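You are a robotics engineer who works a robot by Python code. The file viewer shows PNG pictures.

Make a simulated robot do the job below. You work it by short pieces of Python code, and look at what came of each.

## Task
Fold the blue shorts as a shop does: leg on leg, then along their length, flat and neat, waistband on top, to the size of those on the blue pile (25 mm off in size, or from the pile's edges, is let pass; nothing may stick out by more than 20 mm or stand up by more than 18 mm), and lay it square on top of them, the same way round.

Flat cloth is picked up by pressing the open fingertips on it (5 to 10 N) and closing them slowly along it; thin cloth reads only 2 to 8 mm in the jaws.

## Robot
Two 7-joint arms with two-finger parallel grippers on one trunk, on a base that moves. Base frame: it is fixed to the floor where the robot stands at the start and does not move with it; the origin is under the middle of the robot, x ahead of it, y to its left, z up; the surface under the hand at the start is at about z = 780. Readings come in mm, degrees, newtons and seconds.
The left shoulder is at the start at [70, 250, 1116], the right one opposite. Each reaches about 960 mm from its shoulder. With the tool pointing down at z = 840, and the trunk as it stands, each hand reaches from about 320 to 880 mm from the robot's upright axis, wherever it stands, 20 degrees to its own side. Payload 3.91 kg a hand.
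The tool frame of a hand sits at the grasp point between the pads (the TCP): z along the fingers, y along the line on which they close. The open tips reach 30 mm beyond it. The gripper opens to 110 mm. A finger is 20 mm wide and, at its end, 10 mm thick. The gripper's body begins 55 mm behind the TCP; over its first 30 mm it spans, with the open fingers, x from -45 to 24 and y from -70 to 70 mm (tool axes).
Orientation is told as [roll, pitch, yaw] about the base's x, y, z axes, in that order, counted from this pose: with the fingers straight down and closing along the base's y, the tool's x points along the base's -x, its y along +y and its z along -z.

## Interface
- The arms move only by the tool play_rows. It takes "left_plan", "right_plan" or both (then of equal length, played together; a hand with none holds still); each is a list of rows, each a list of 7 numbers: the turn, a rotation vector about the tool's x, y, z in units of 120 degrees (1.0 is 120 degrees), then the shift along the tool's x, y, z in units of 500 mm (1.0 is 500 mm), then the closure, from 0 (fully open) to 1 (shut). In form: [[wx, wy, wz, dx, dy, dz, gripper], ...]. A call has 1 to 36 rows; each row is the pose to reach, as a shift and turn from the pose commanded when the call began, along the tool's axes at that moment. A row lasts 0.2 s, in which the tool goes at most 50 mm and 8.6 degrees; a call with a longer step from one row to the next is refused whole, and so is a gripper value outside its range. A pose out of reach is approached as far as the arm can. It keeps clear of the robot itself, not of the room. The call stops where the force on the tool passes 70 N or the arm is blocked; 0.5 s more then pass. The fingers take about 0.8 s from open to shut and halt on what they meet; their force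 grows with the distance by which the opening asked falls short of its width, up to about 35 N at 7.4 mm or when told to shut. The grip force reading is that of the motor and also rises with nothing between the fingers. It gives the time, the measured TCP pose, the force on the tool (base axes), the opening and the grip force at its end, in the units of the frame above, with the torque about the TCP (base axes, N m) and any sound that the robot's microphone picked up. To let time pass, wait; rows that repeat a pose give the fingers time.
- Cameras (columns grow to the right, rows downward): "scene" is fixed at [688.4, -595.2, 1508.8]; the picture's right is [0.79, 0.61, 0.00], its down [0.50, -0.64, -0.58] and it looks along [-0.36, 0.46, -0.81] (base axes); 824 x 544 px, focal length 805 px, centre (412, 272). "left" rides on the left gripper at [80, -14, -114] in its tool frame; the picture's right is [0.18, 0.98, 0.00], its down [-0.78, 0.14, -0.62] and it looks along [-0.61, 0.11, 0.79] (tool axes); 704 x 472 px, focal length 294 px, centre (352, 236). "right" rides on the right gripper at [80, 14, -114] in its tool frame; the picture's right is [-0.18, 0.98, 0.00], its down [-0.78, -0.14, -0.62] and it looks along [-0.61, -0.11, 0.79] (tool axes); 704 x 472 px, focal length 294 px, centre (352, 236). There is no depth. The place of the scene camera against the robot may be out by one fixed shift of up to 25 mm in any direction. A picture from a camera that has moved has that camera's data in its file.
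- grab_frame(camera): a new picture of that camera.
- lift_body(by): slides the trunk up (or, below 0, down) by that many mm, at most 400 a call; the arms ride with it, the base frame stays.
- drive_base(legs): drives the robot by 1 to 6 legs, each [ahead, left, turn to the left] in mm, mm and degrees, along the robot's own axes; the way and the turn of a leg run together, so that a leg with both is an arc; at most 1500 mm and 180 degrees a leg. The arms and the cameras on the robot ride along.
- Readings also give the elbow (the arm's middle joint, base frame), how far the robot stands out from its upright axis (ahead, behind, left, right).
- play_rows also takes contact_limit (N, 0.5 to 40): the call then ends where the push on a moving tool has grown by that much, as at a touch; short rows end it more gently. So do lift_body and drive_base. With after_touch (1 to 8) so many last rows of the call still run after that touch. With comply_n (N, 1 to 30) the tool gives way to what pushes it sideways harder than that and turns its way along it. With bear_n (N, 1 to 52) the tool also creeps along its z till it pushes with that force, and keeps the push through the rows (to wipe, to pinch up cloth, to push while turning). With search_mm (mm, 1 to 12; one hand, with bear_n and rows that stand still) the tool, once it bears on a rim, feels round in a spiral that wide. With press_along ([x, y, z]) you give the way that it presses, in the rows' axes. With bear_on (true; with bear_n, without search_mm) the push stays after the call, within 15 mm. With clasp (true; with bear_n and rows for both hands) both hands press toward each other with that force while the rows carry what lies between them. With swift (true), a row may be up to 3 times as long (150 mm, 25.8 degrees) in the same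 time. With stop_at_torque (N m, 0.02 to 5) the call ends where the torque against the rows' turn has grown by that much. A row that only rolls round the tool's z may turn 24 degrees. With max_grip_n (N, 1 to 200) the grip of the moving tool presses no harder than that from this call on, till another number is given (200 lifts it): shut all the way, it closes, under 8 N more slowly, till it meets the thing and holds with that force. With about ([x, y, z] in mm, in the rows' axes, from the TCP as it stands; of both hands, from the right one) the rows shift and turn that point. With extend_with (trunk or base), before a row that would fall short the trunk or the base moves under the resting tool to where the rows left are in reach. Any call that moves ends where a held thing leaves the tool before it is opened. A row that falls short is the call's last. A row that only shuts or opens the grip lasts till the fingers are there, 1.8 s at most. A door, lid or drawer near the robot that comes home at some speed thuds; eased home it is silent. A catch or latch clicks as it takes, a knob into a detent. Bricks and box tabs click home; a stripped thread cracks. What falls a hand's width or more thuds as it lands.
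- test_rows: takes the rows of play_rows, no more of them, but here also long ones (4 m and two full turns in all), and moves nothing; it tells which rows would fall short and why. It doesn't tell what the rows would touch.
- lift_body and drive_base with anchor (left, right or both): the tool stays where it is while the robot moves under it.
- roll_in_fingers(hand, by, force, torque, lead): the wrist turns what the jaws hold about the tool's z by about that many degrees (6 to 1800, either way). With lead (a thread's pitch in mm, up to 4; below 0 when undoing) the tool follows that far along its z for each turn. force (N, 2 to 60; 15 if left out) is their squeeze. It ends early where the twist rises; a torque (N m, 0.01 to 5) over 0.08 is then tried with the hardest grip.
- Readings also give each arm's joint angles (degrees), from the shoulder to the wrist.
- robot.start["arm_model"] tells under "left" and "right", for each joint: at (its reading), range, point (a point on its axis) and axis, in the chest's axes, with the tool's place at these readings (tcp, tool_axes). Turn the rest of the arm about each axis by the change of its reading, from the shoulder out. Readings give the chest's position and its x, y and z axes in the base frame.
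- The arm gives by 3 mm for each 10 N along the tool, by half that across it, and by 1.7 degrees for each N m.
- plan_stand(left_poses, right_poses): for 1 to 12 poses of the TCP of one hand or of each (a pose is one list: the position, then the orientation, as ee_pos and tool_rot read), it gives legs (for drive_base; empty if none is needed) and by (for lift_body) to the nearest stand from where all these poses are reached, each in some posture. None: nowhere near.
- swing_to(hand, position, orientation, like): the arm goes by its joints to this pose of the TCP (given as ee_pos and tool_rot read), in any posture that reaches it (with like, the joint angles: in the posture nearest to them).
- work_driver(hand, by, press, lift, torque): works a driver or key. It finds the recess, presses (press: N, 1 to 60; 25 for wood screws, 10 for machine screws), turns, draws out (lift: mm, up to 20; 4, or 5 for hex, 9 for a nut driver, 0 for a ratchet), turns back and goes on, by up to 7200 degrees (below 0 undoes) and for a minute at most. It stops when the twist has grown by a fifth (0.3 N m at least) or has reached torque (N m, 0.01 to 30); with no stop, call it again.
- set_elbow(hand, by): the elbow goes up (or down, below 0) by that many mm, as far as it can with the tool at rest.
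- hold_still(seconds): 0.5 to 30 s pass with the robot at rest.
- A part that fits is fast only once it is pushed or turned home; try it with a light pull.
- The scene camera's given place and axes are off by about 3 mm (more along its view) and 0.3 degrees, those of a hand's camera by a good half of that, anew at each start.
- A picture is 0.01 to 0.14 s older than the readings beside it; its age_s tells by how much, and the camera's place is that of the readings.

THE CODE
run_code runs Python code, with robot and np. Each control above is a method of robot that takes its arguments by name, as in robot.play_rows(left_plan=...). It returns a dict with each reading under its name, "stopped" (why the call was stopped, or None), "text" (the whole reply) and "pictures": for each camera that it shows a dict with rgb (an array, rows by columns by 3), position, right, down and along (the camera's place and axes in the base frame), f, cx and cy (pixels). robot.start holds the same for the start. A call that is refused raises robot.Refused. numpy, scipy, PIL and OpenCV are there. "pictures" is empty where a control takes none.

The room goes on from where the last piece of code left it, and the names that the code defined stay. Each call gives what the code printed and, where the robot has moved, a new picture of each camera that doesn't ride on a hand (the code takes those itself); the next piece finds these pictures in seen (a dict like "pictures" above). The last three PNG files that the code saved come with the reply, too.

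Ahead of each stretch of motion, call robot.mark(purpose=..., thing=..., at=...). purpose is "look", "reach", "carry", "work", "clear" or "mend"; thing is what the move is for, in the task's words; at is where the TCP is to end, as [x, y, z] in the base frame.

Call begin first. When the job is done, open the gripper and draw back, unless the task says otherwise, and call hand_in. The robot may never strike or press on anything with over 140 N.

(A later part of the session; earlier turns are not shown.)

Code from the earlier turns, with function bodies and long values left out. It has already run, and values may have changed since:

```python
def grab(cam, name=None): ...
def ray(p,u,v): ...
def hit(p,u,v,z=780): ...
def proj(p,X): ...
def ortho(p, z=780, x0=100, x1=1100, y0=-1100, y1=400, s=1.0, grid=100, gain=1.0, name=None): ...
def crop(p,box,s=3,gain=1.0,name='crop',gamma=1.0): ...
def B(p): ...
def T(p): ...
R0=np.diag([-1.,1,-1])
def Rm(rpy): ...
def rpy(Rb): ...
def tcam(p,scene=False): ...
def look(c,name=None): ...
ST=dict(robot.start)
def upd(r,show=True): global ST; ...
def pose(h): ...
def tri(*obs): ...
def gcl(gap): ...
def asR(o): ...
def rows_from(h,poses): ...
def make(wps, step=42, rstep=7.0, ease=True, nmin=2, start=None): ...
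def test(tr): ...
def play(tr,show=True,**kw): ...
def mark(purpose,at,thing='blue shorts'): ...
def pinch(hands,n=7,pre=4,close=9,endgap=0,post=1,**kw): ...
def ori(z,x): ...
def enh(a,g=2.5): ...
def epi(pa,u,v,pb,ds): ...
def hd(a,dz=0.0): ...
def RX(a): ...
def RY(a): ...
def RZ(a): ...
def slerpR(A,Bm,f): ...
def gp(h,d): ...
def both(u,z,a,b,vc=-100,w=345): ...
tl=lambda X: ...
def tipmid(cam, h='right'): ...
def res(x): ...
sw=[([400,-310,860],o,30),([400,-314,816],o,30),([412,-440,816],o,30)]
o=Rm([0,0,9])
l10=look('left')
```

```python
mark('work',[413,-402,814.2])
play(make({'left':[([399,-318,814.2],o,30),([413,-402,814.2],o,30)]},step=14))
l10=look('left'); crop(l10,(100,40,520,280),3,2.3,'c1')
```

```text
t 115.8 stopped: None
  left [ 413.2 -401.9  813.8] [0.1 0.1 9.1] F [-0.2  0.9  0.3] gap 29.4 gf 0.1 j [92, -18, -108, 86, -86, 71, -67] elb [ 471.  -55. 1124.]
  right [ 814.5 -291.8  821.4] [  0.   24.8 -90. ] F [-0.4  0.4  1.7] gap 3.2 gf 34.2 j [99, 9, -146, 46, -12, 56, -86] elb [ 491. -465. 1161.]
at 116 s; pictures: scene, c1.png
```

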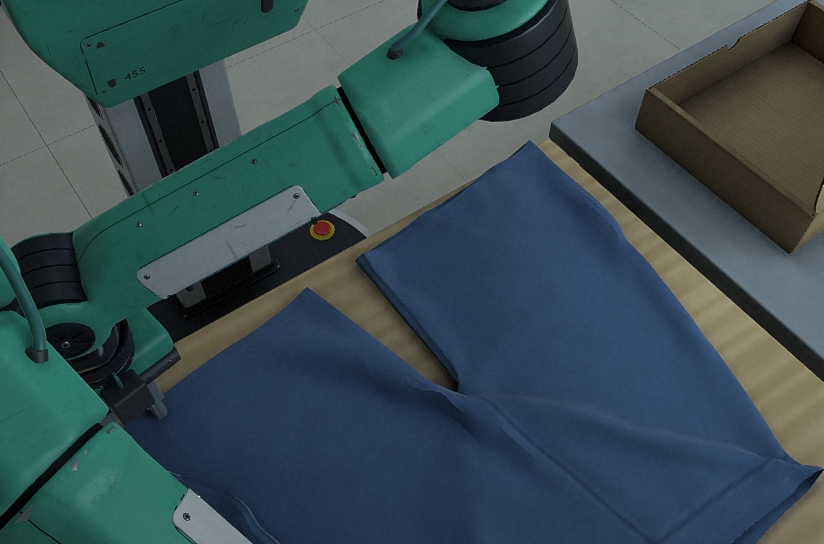

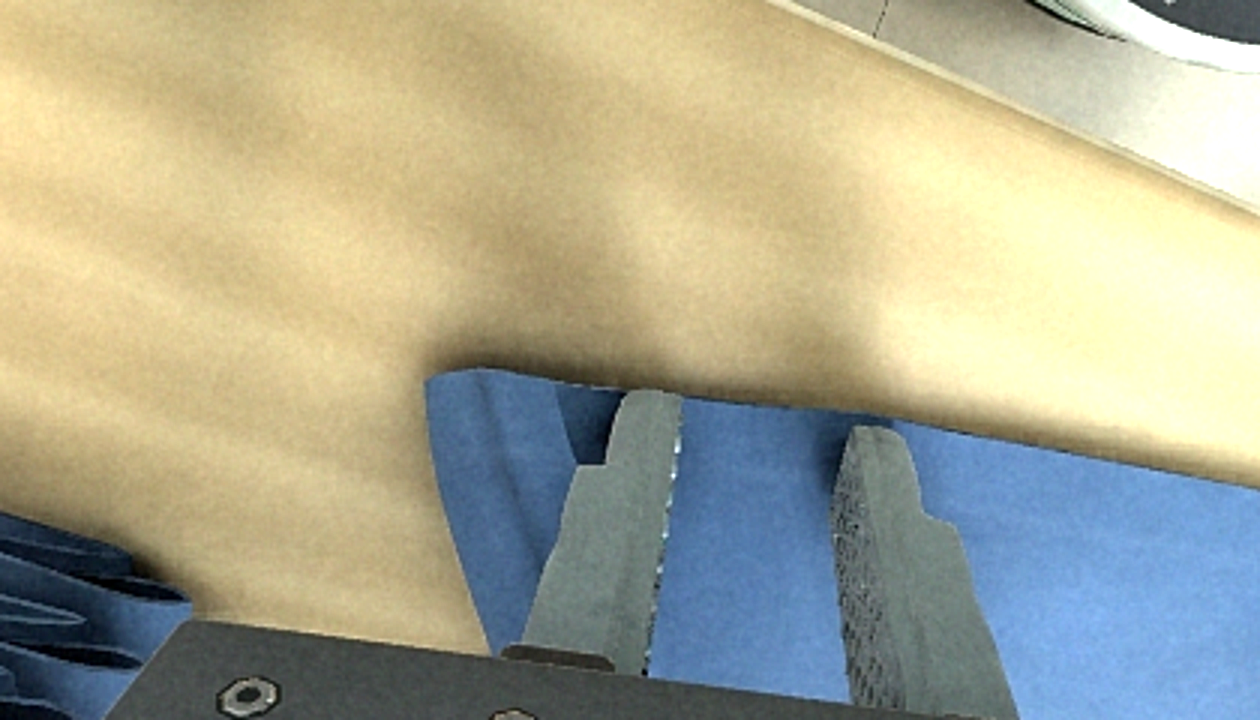

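```python
for z in [786,792,798]:
    print(z,[hit(l10,100+a/3,40+b/3,z).round() [:2] for a,b in [(428,385),(553,385),(573,455),(440,480),(487,650),(800,410)]])
for q in [[425,-450,814],[430,-460,814]]: test(make({'left':[(q,Rm([0,0,12]),30)]}))
s10=look('scene'); ortho(s10,z=785,x0=300,x1=900,y0=-500,y1=300,s=1.5,grid=50,gain=1.6,name='o_scene')
rr=look('right','right')
```

```text
786 [array([ 416., -459.]), array([ 409., -439.]), array([ 422., -433.]), array([ 435., -455.]), array([ 474., -440.]), array([ 400., -397.])]
792 [array([ 413., -458.]), array([ 406., -438.]), array([ 418., -432.]), array([ 431., -453.]), array([ 468., -439.]), array([ 397., -398.])]
798 [array([ 410., -456.]), array([ 403., -438.]), array([ 414., -432.]), array([ 426., -452.]), array([ 462., -439.]), array([ 394., -400.])]
3 rows: every row is in reach
3 rows: every row is in reach
at 116 s; pictures: scene, o_scene.png, right.png
```

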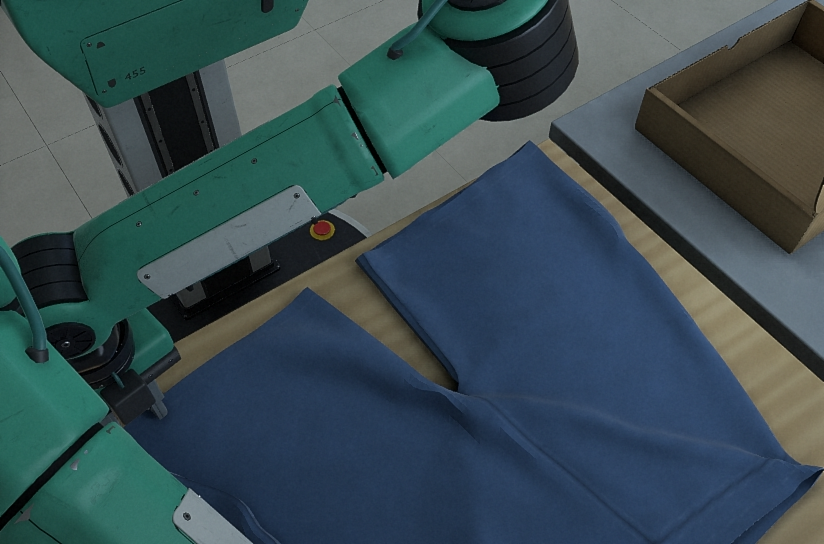

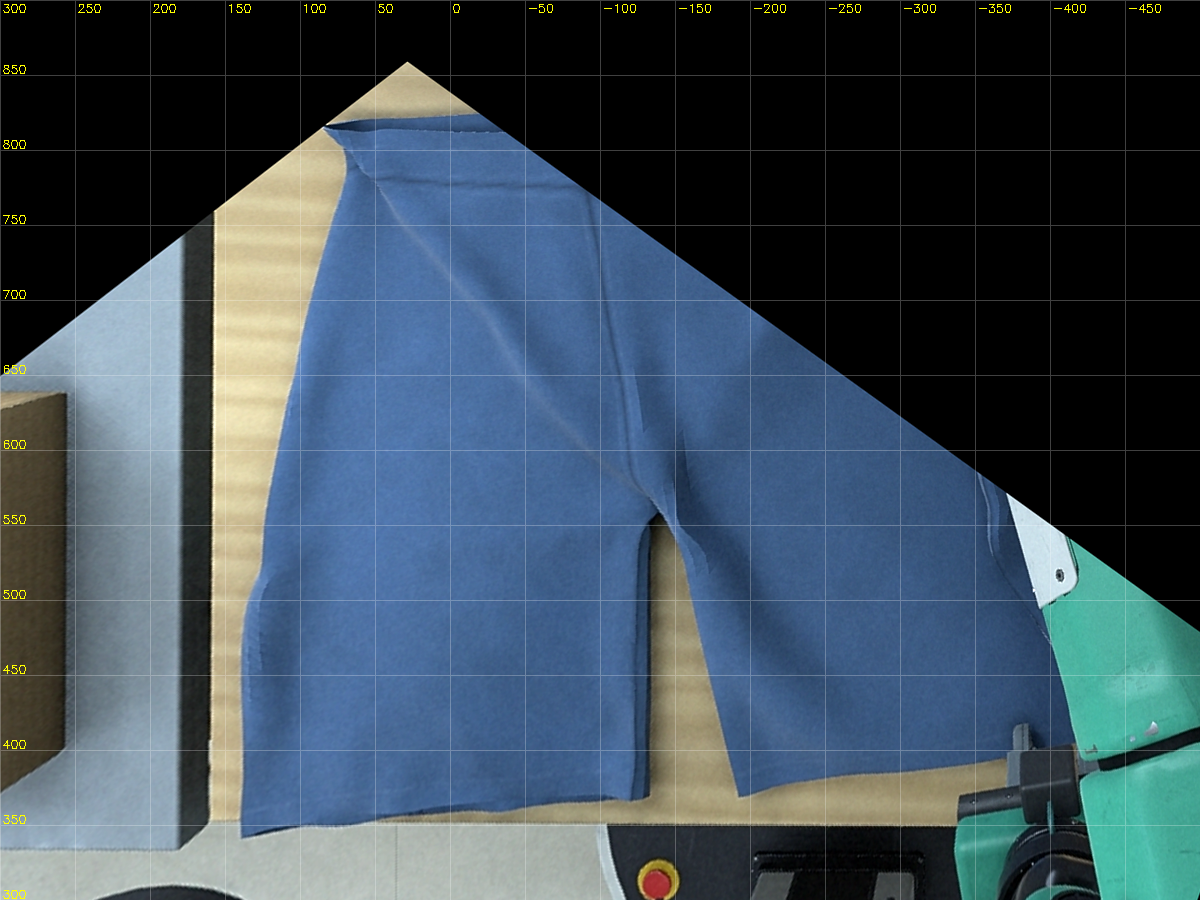

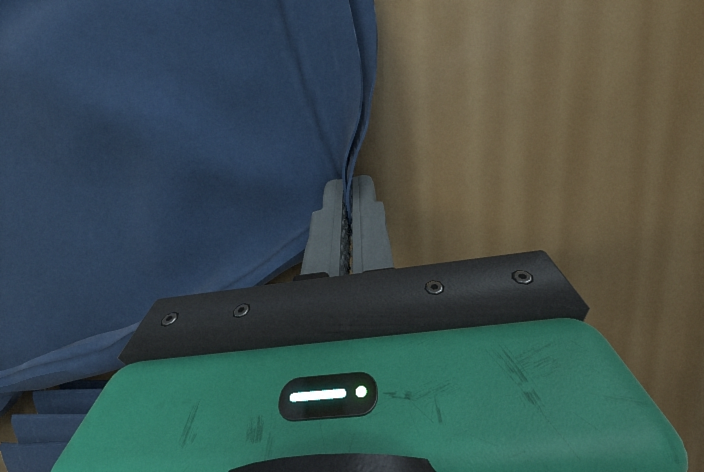

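```python
o=Rm([0,0,15]); yv=o[:,1]; c=np.array([431,-458,814.3])
mark('reach',c)
tr=make({'left':[([414,-400,838],None,40),(c+20*yv+[0,0,26],o,54),(c+20*yv,o,54)]},step=16)
for gp_ in [44,34,24,14,5,0,0]:
    tr['left'].append((c+yv*20*gp_/54,o,gcl(gp_)))
t=test(tr)
if 'every row' in t['text']:
    play(tr); l11=look('left'); crop(l11,(150,80,520,280),3.5,2.3,'c1')
```

```text
15 rows: every row is in reach
t 119.2 stopped: None
  left [ 431.3 -457.3  815.5] [ 0.3  0.  15. ] F [-0.5  1.6  3.1] gap 6.5 gf 4.9 j [81, -24, -99, 72, -96, 83, -68] elb [ 450.  -91. 1058.]
  right [ 814.5 -291.8  821.5] [  0.1  24.8 -89.9] F [ 0.2 -0.2  2.2] gap 3.2 gf 34.9 j [99, 9, -146, 46, -12, 56, -86] elb [ 491. -465. 1161.]
at 119 s; pictures: scene, c1.png
```

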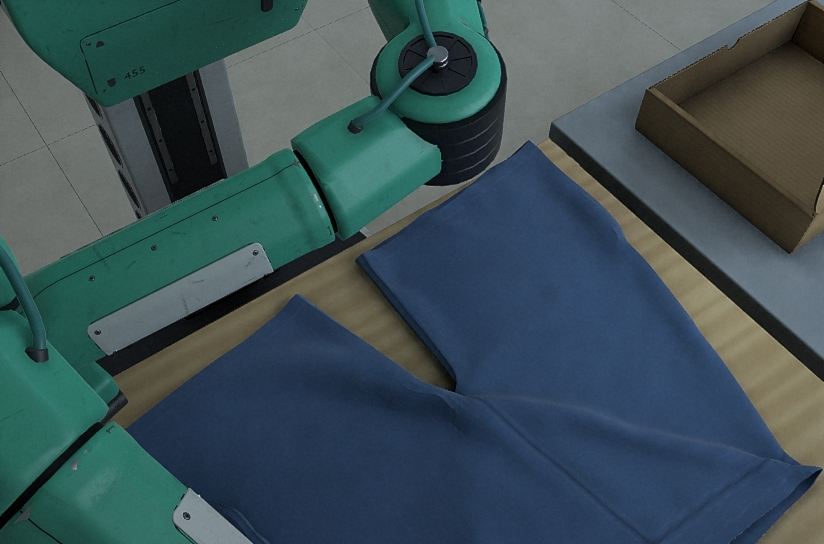

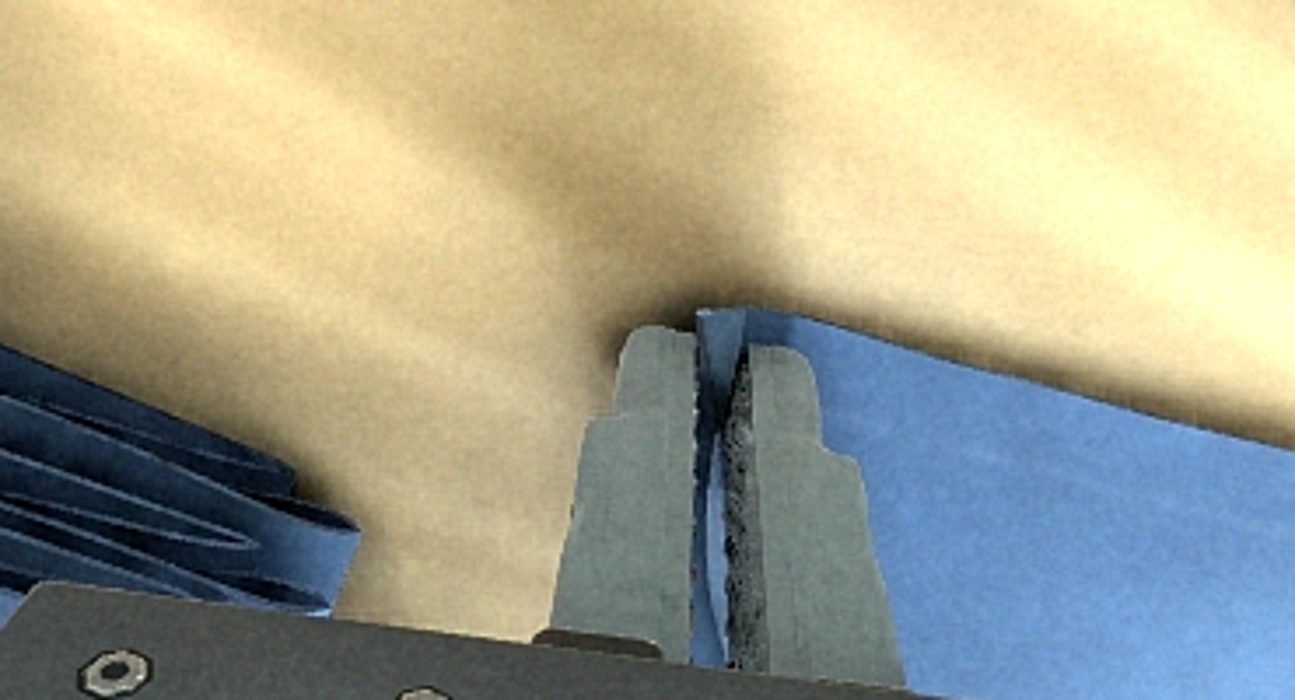

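```python
upd(robot.hold_still(seconds=0.5))
l11=look('left'); crop(l11,(280,140,440,270),6,2.3,'c1')
s11=look('scene'); ortho(s11,z=785,x0=300,x1=900,y0=-500,y1=300,s=1.5,grid=50,gain=1.6,name='o_scene')
print(gp('left',30),gp('right',30),np.linalg.norm(gp('left',30)-gp('right',30)))
```

```text
t 119.7 stopped: None
  left [ 431.3 -457.3  815.5] [ 0.3 -0.1 15. ] F [-0.5  1.7  3.3] gap 6.5 gf 4.5 j [81, -24, -99, 72, -96, 83, -68] elb [ 450.  -91. 1058.]
  right [ 814.5 -291.7  821.6] [  0.1  24.8 -89.9] F [ 0.1 -0.2  2.1] gap 3.2 gf 34.9 j [99, 9, -146, 46, -12, 56, -86] elb [ 491. -465. 1161.]
[ 431.35968719 -457.15743985  785.50045692] [ 814.51429541 -279.10215685  794.36671712] 422.598802857787
at 120 s; pictures: scene, c1.png, o_scene.png
```

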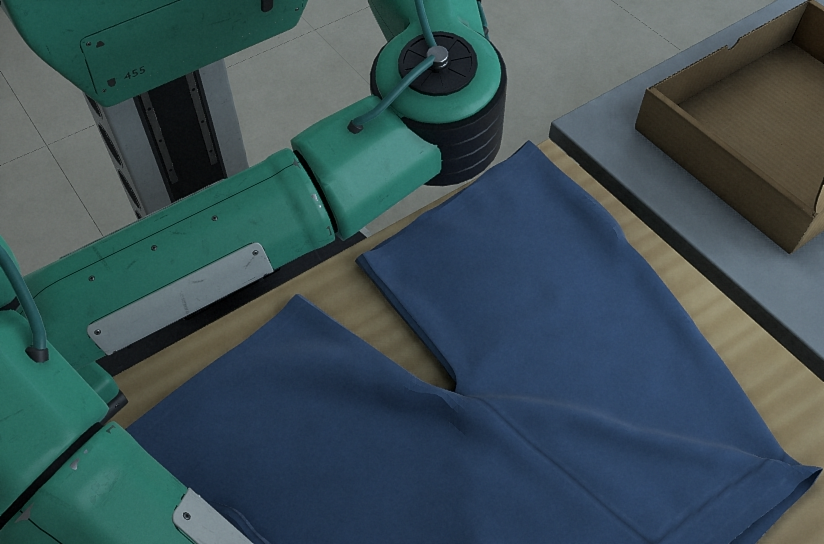

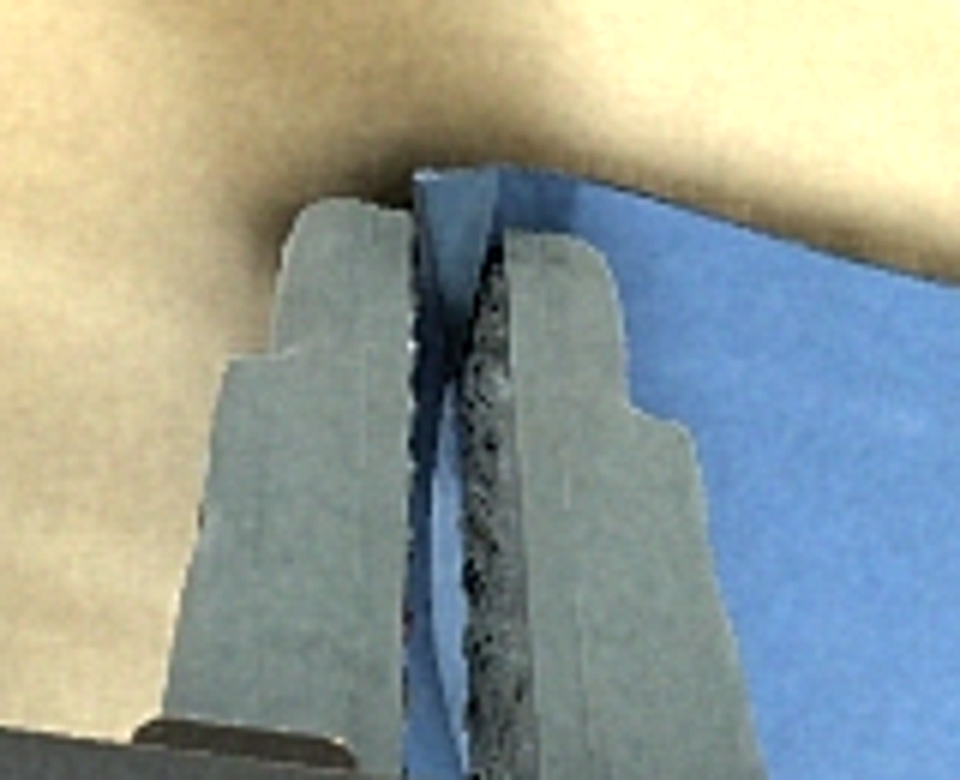

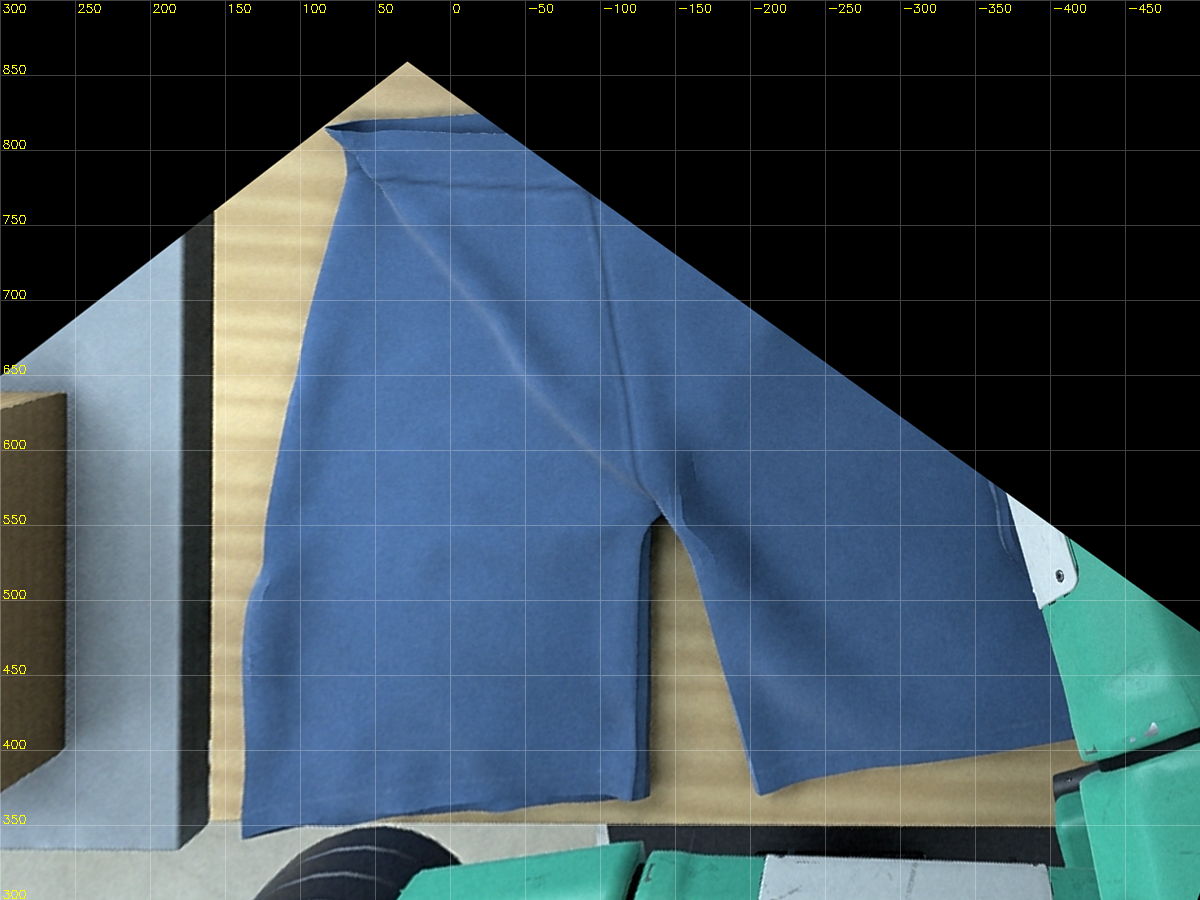

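```python
mark('reach',pose('left')[0])
r=upd(robot.play_rows(left_plan=[[0,0,0,0,0,-1/500,1.0]]*2))
l11=look('left'); crop(l11,(280,140,440,270),6,2.3,'c1')
```

```text
t 120.7 stopped: None
  left [ 430.9 -458.4  815.8] [ 0.  0. 15.] F [-0.4  1.4  2.8] gap 2.4 gf 34.4 j [81, -24, -99, 72, -96, 83, -68] elb [ 451.  -91. 1058.]
  right [ 814.4 -291.8  821.6] [  0.1  24.8 -89.9] F [0.  0.  2.1] gap 3.2 gf 35.1 j [99, 9, -146, 46, -12, 56, -86] elb [ 491. -465. 1161.]
at 121 s; pictures: scene, c1.png
```

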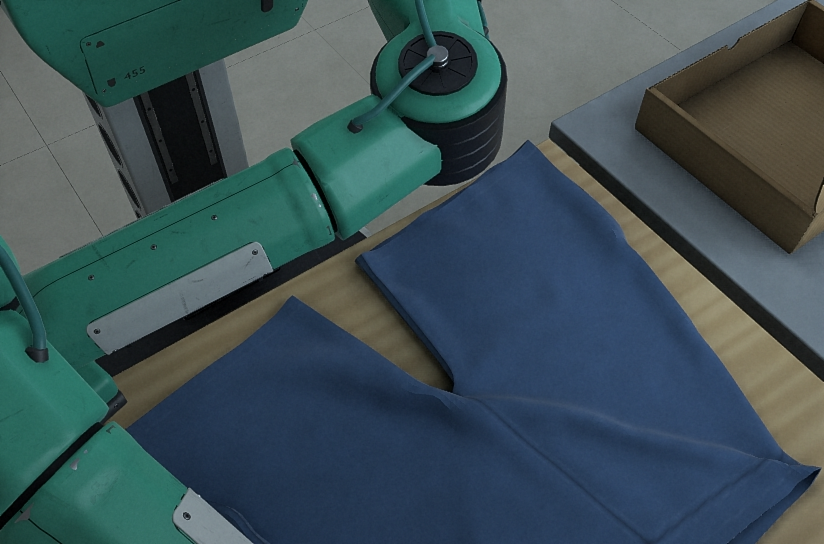

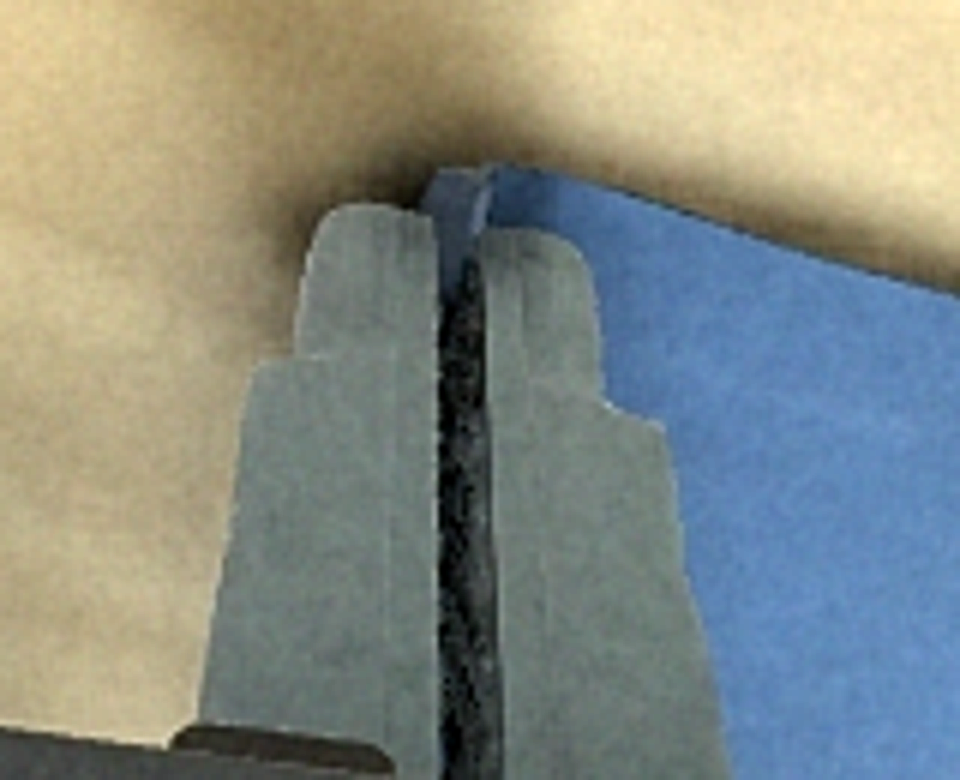

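```python
def tipose(t,Rq,gap=0): return (np.asarray(t,float)-30*Rq[:,2],Rq,gap)
def oRr(yaw,tilt,pitch=0): return RY(-pitch)@RZ(yaw)@RY(tilt)@R0
print(np.round(oRr(-90,25)-pose('right')[1],2))
LA=[tipose([425,-415,850],RX(-18)@RZ(14)@R0),tipose([412,-330,940],RX(-20)@RZ(11)@R0),tipose([400,-235,1000],RX(-12)@RZ(8)@R0)]
RA=[tipose([813,-262,835],oRr(-108,24)),tipose([809,-222,888],oRr(-140,20)),tipose([803,-175,922],oRr(-176,15))]
for a,b in zip(LA,RA): print(np.linalg.norm(a[0]+30*a[1][:,2]-b[0]-30*b[1][:,2]))
trA=make({'left':LA,'right':RA},step=28); test(trA)
sh=np.array([0,130,0.])
LB=[tipose([378,-5,965],RX(0)@RZ(3)@R0),tipose([364,85,875],RZ(-1)@R0),tipose([358,121,797],RZ(-3)@R0)]
RB=[tipose([793,0,900],oRr(-210,12,8)),tipose([786,42,848],oRr(-242,10,12)),tipose([782,57,803],oRr(-264,10,14))]
for a,b in zip(LB,RB): print(np.linalg.norm(a[0]+30*a[1][:,2]-b[0]-30*b[1][:,2]))
test(make({'left':LA+[(a[0]-sh,a[1],0) for a in LB],'right':RA+[(a[0]-sh,a[1],0) for a in RB]}))
```

```text
[[ 0.  0. -0.]
 [-0. -0.  0.]
 [ 0. -0.  0.]]
417.3463789228319
414.701097177232
414.8409333708524
15 rows: every row is in reach
420.0892762258993
425.0435271828051
428.8449603294879
27 rows: every row is in reach
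at 121 s; pictures: scene
```

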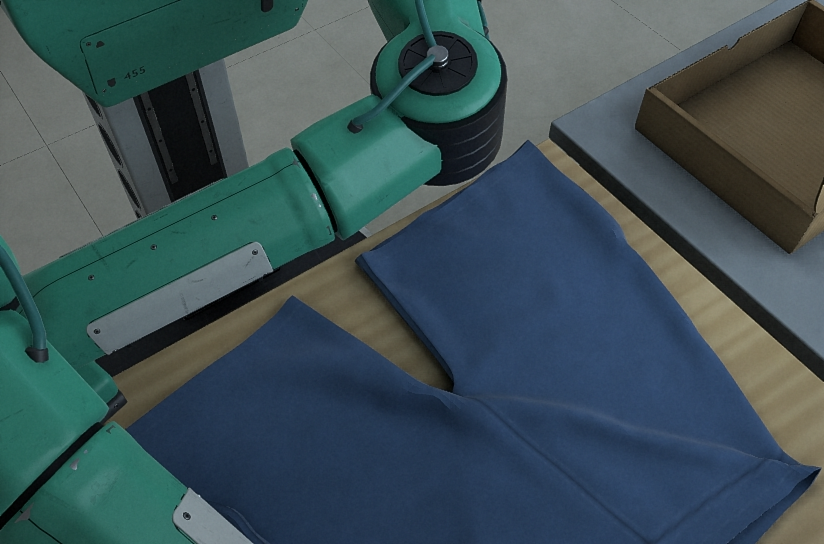

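```python
LA=[tipose([419,-415,850],RX(-18)@RZ(14)@R0),tipose([403,-330,940],RX(-20)@RZ(11)@R0),tipose([391,-235,1000],RX(-12)@RZ(8)@R0)]
trA=make({'left':LA,'right':RA},step=28)
mark('work',LA[-1][0]); play(trA)
la=look('left','left'); ra=look('right','right')
```

```text
t 124.3 stopped: None
  left [ 391.4 -226.9 1028.6] [-12.    1.5   7.5] F [ 0.2  0.3 -0.8] gap 2.4 gf 34.0 j [96, 14, -78, 122, -82, 87, -63] elb [ 487.  165. 1160.]
  right [ 795.4 -174.1  951.2] [   0.    14.7 -175.8] F [-0.9 -0.2 -0.4] gap 3.2 gf 34.9 j [112, 1, -132, 60, -58, 58, 43] elb [ 472. -404. 1254.]
at 125 s; pictures: scene, left.png, right.png
```

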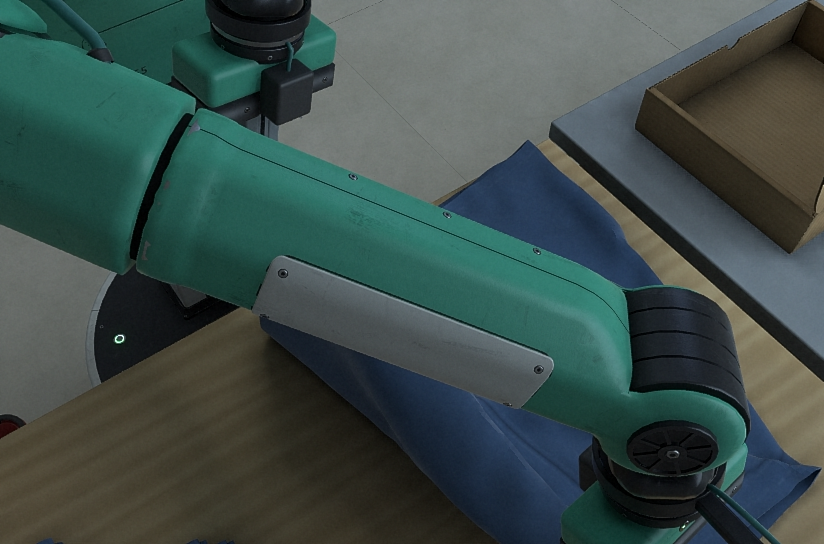

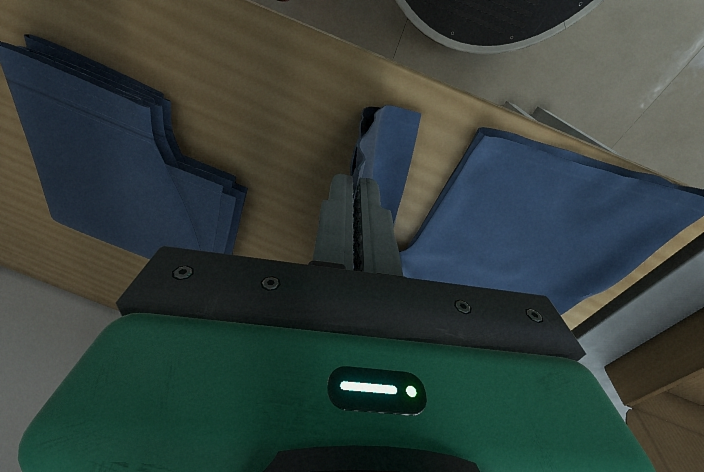

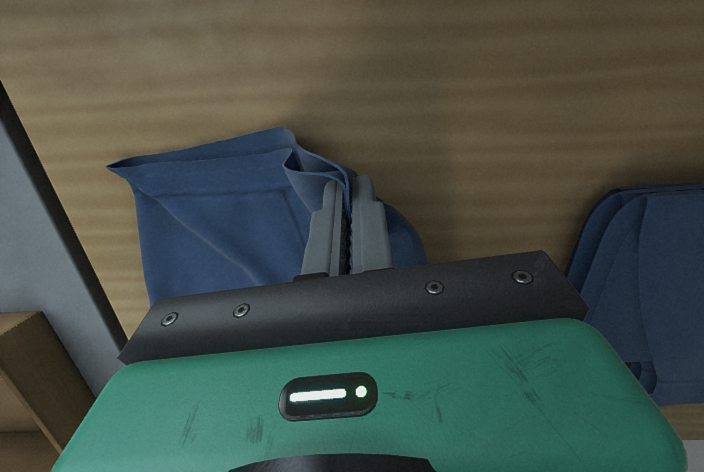

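```python
sa=look('scene')
print(tri((ra,107,166),(sa,821,468)),hit(ra,107,166,790).round(),[hit(ra,*q,786).round() for q in [(285,127),(292,148),(134,190)]])
print(hit(sa,528,140,790).round())
crop(ra,(90,100,440,310),3.6,2.2,'c1')
ortho(la,z=818,x0=400,x1=850,y0=-800,y1=-330,s=2.2,grid=50,gain=2,name='o_left')
crop(la,(300,80,460,260),5,2.2,'c2')
```

```text
(array([815.6,  75.3, 797.3]), [[0.9, 0.8], [1.1, 0.5]]) [816.  82. 790.] [array([ 835., -106.,  786.]), array([ 815., -109.,  786.]), array([788.,  68., 786.])]
[345. 134. 790.]
at 125 s; pictures: c1.png, o_left.png, c2.png
```

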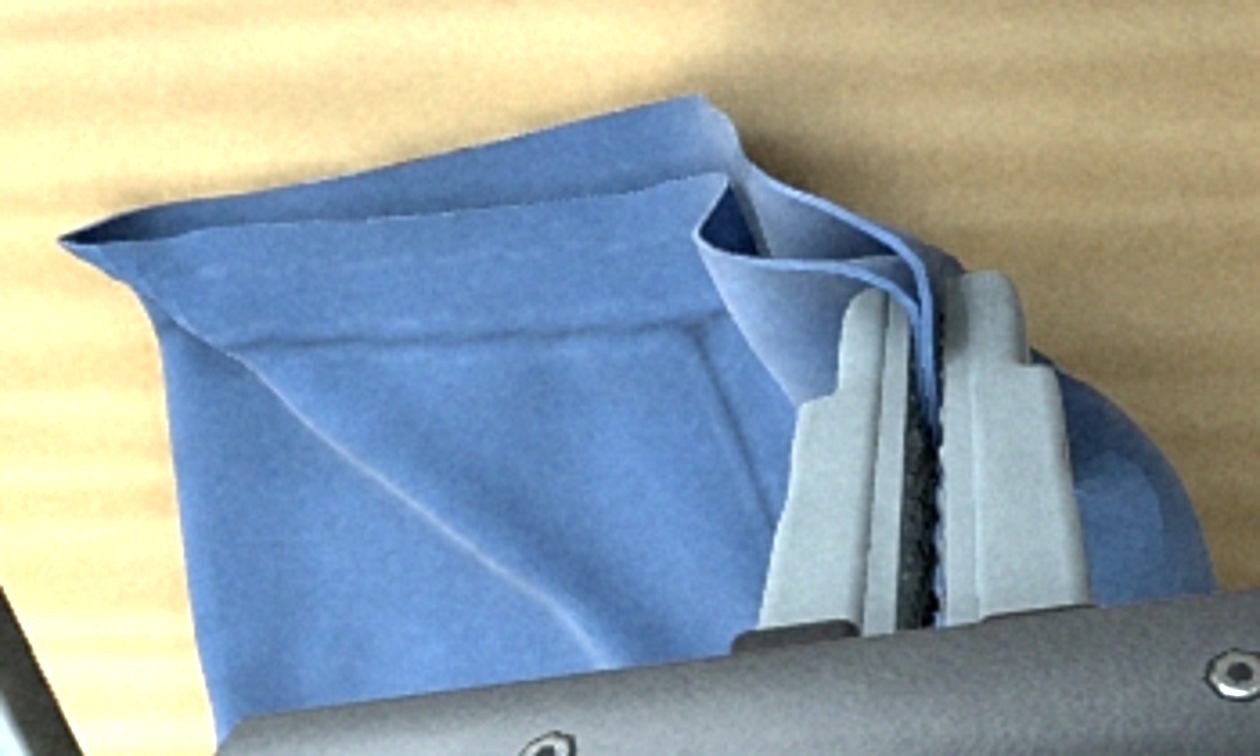

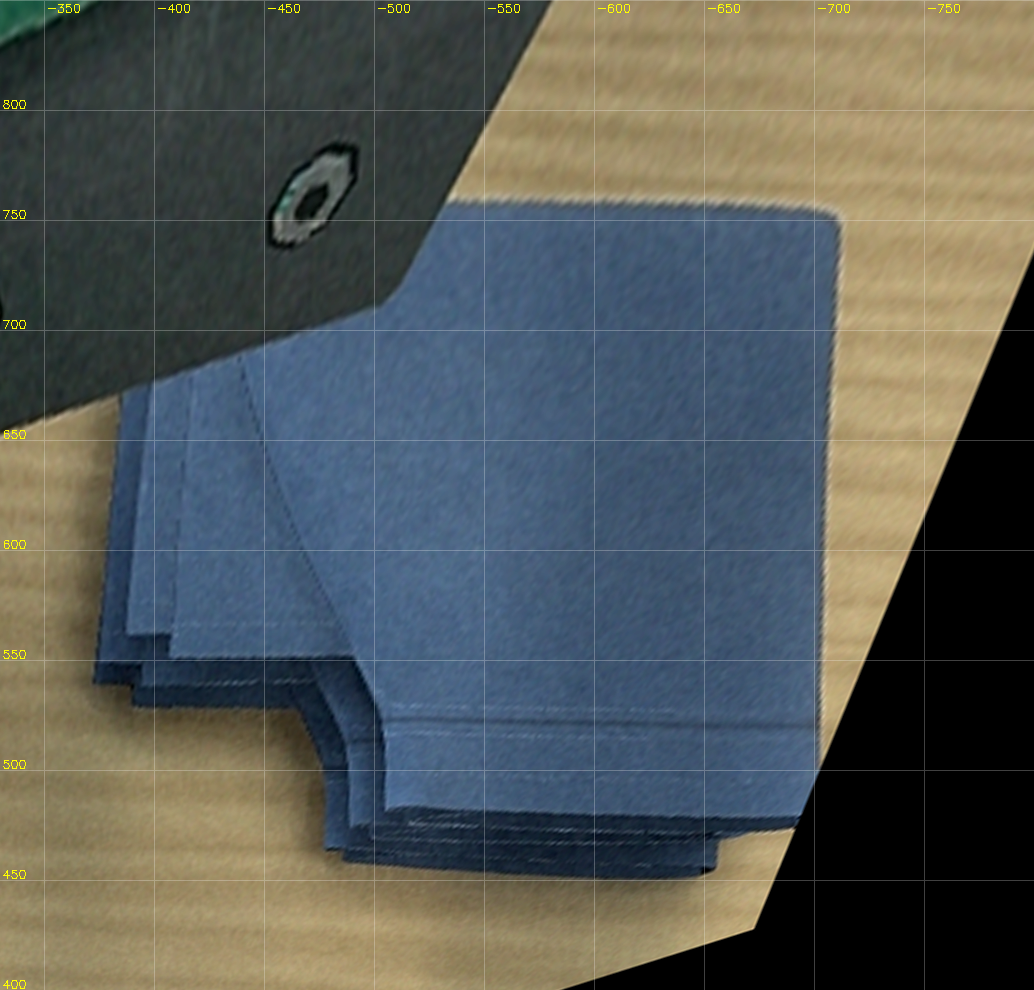

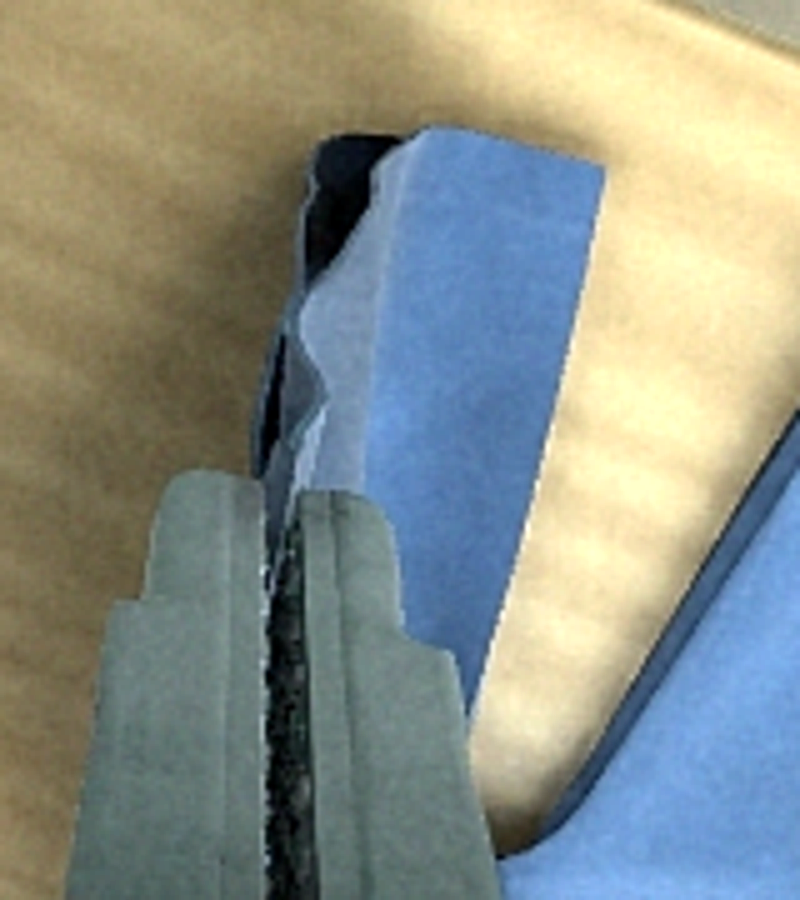

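```python
mark('work',[360,118,850])
tr=make({'left':[tipose([398,-205,1064],RX(-5)@RZ(7)@R0)],'right':[tipose([799,-168,936],oRr(-190,13,4))]},step=28,ease=False)
play(tr,show=False)
upd(robot.drive_base(legs=[[0,130,0]]))
LB=[tipose([376,20,1008],RZ(2)@R0),tipose([364,92,905],RZ(-1)@R0),tipose([359,116,830],RZ(-3)@R0)]
RB=[tipose([792,0,905],oRr(-216,12,8)),tipose([786,38,858],oRr(-246,10,12)),tipose([783,52,822],oRr(-264,10,14))]
tr=make({'left':LB,'right':RB},step=26); t=test(tr)
if 'every row' in t['text']:
    play(tr); la=look('left','left'); ra=look('right','right'); sa=look('scene')
    ortho(sa,z=792,x0=300,x1=900,y0=-400,y1=300,s=1.5,grid=50,gain=1.6,name='o_scene')
```

```text
t 128.6 stopped: None
  left [ 396.7  -72.  1093. ] [-5.   0.6  7.5] F [-0.1  0.1 -1.2] gap 2.4 gf 34.3 j [103, 14, -74, 117, -71, 96, -66] elb [ 477.  297. 1209.]
  right [789.7 -35.4 964. ] [ -0.9  17.  169.4] F [-0.7 -0.1 -0.2] gap 3.2 gf 35.0 j [111, 2, -126, 62, -69, 63, 63] elb [ 474. -278. 1249.]
14 rows: every row is in reach
t 132.6 stopped: None
  left [359.  116.9 859.5] [-0.1  0.1 -3.1] F [ 0.2 -0.  -0.2] gap 2.4 gf 34.8 j [79, 44, -93, 143, -103, 90, -85] elb [ 390.  485. 1055.]
  right [775.8  57.1 851.5] [-14.4  11.2  93.4] F [-0.2  0.   0.3] gap 3.2 gf 35.3 j [95, -13, -121, 43, -81, 71, 142] elb [ 482. -174. 1138.]
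at 133 s; pictures: scene, left.png, right.png, o_scene.png
```

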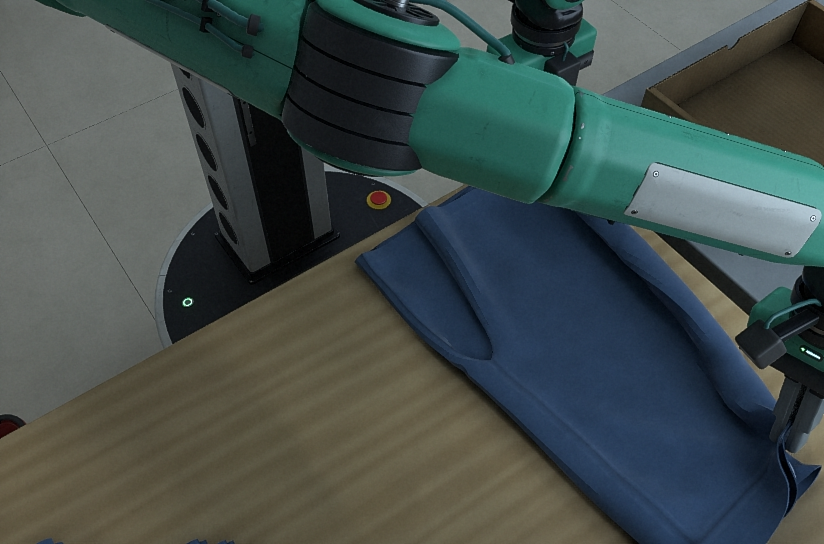

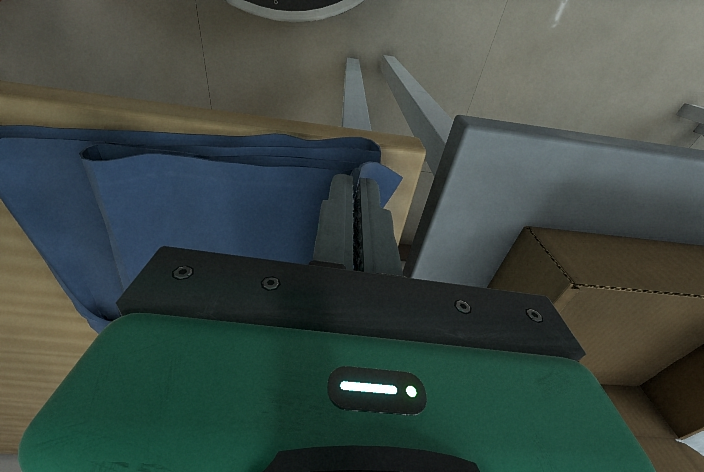

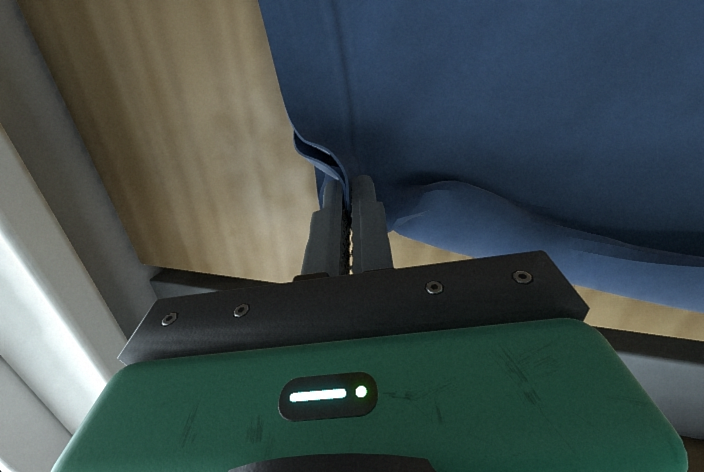

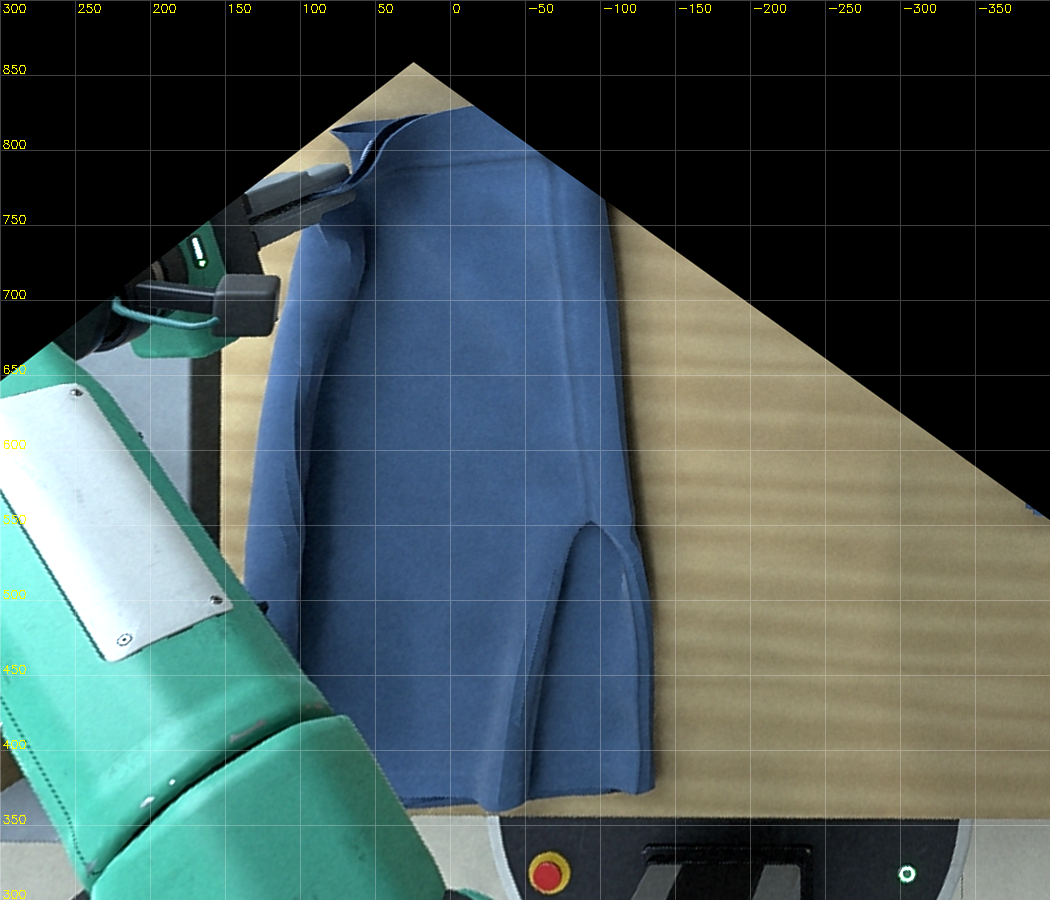

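```python
crop(la,(0,100,440,340),3.2,2.2,'c1'); crop(sa,(340,180,824,544),2.8,2.2,'c2'); crop(ra,(240,60,704,330),3,2.4,'c3')
```

```text
at 133 s; pictures: c1.png, c2.png, c3.png
```

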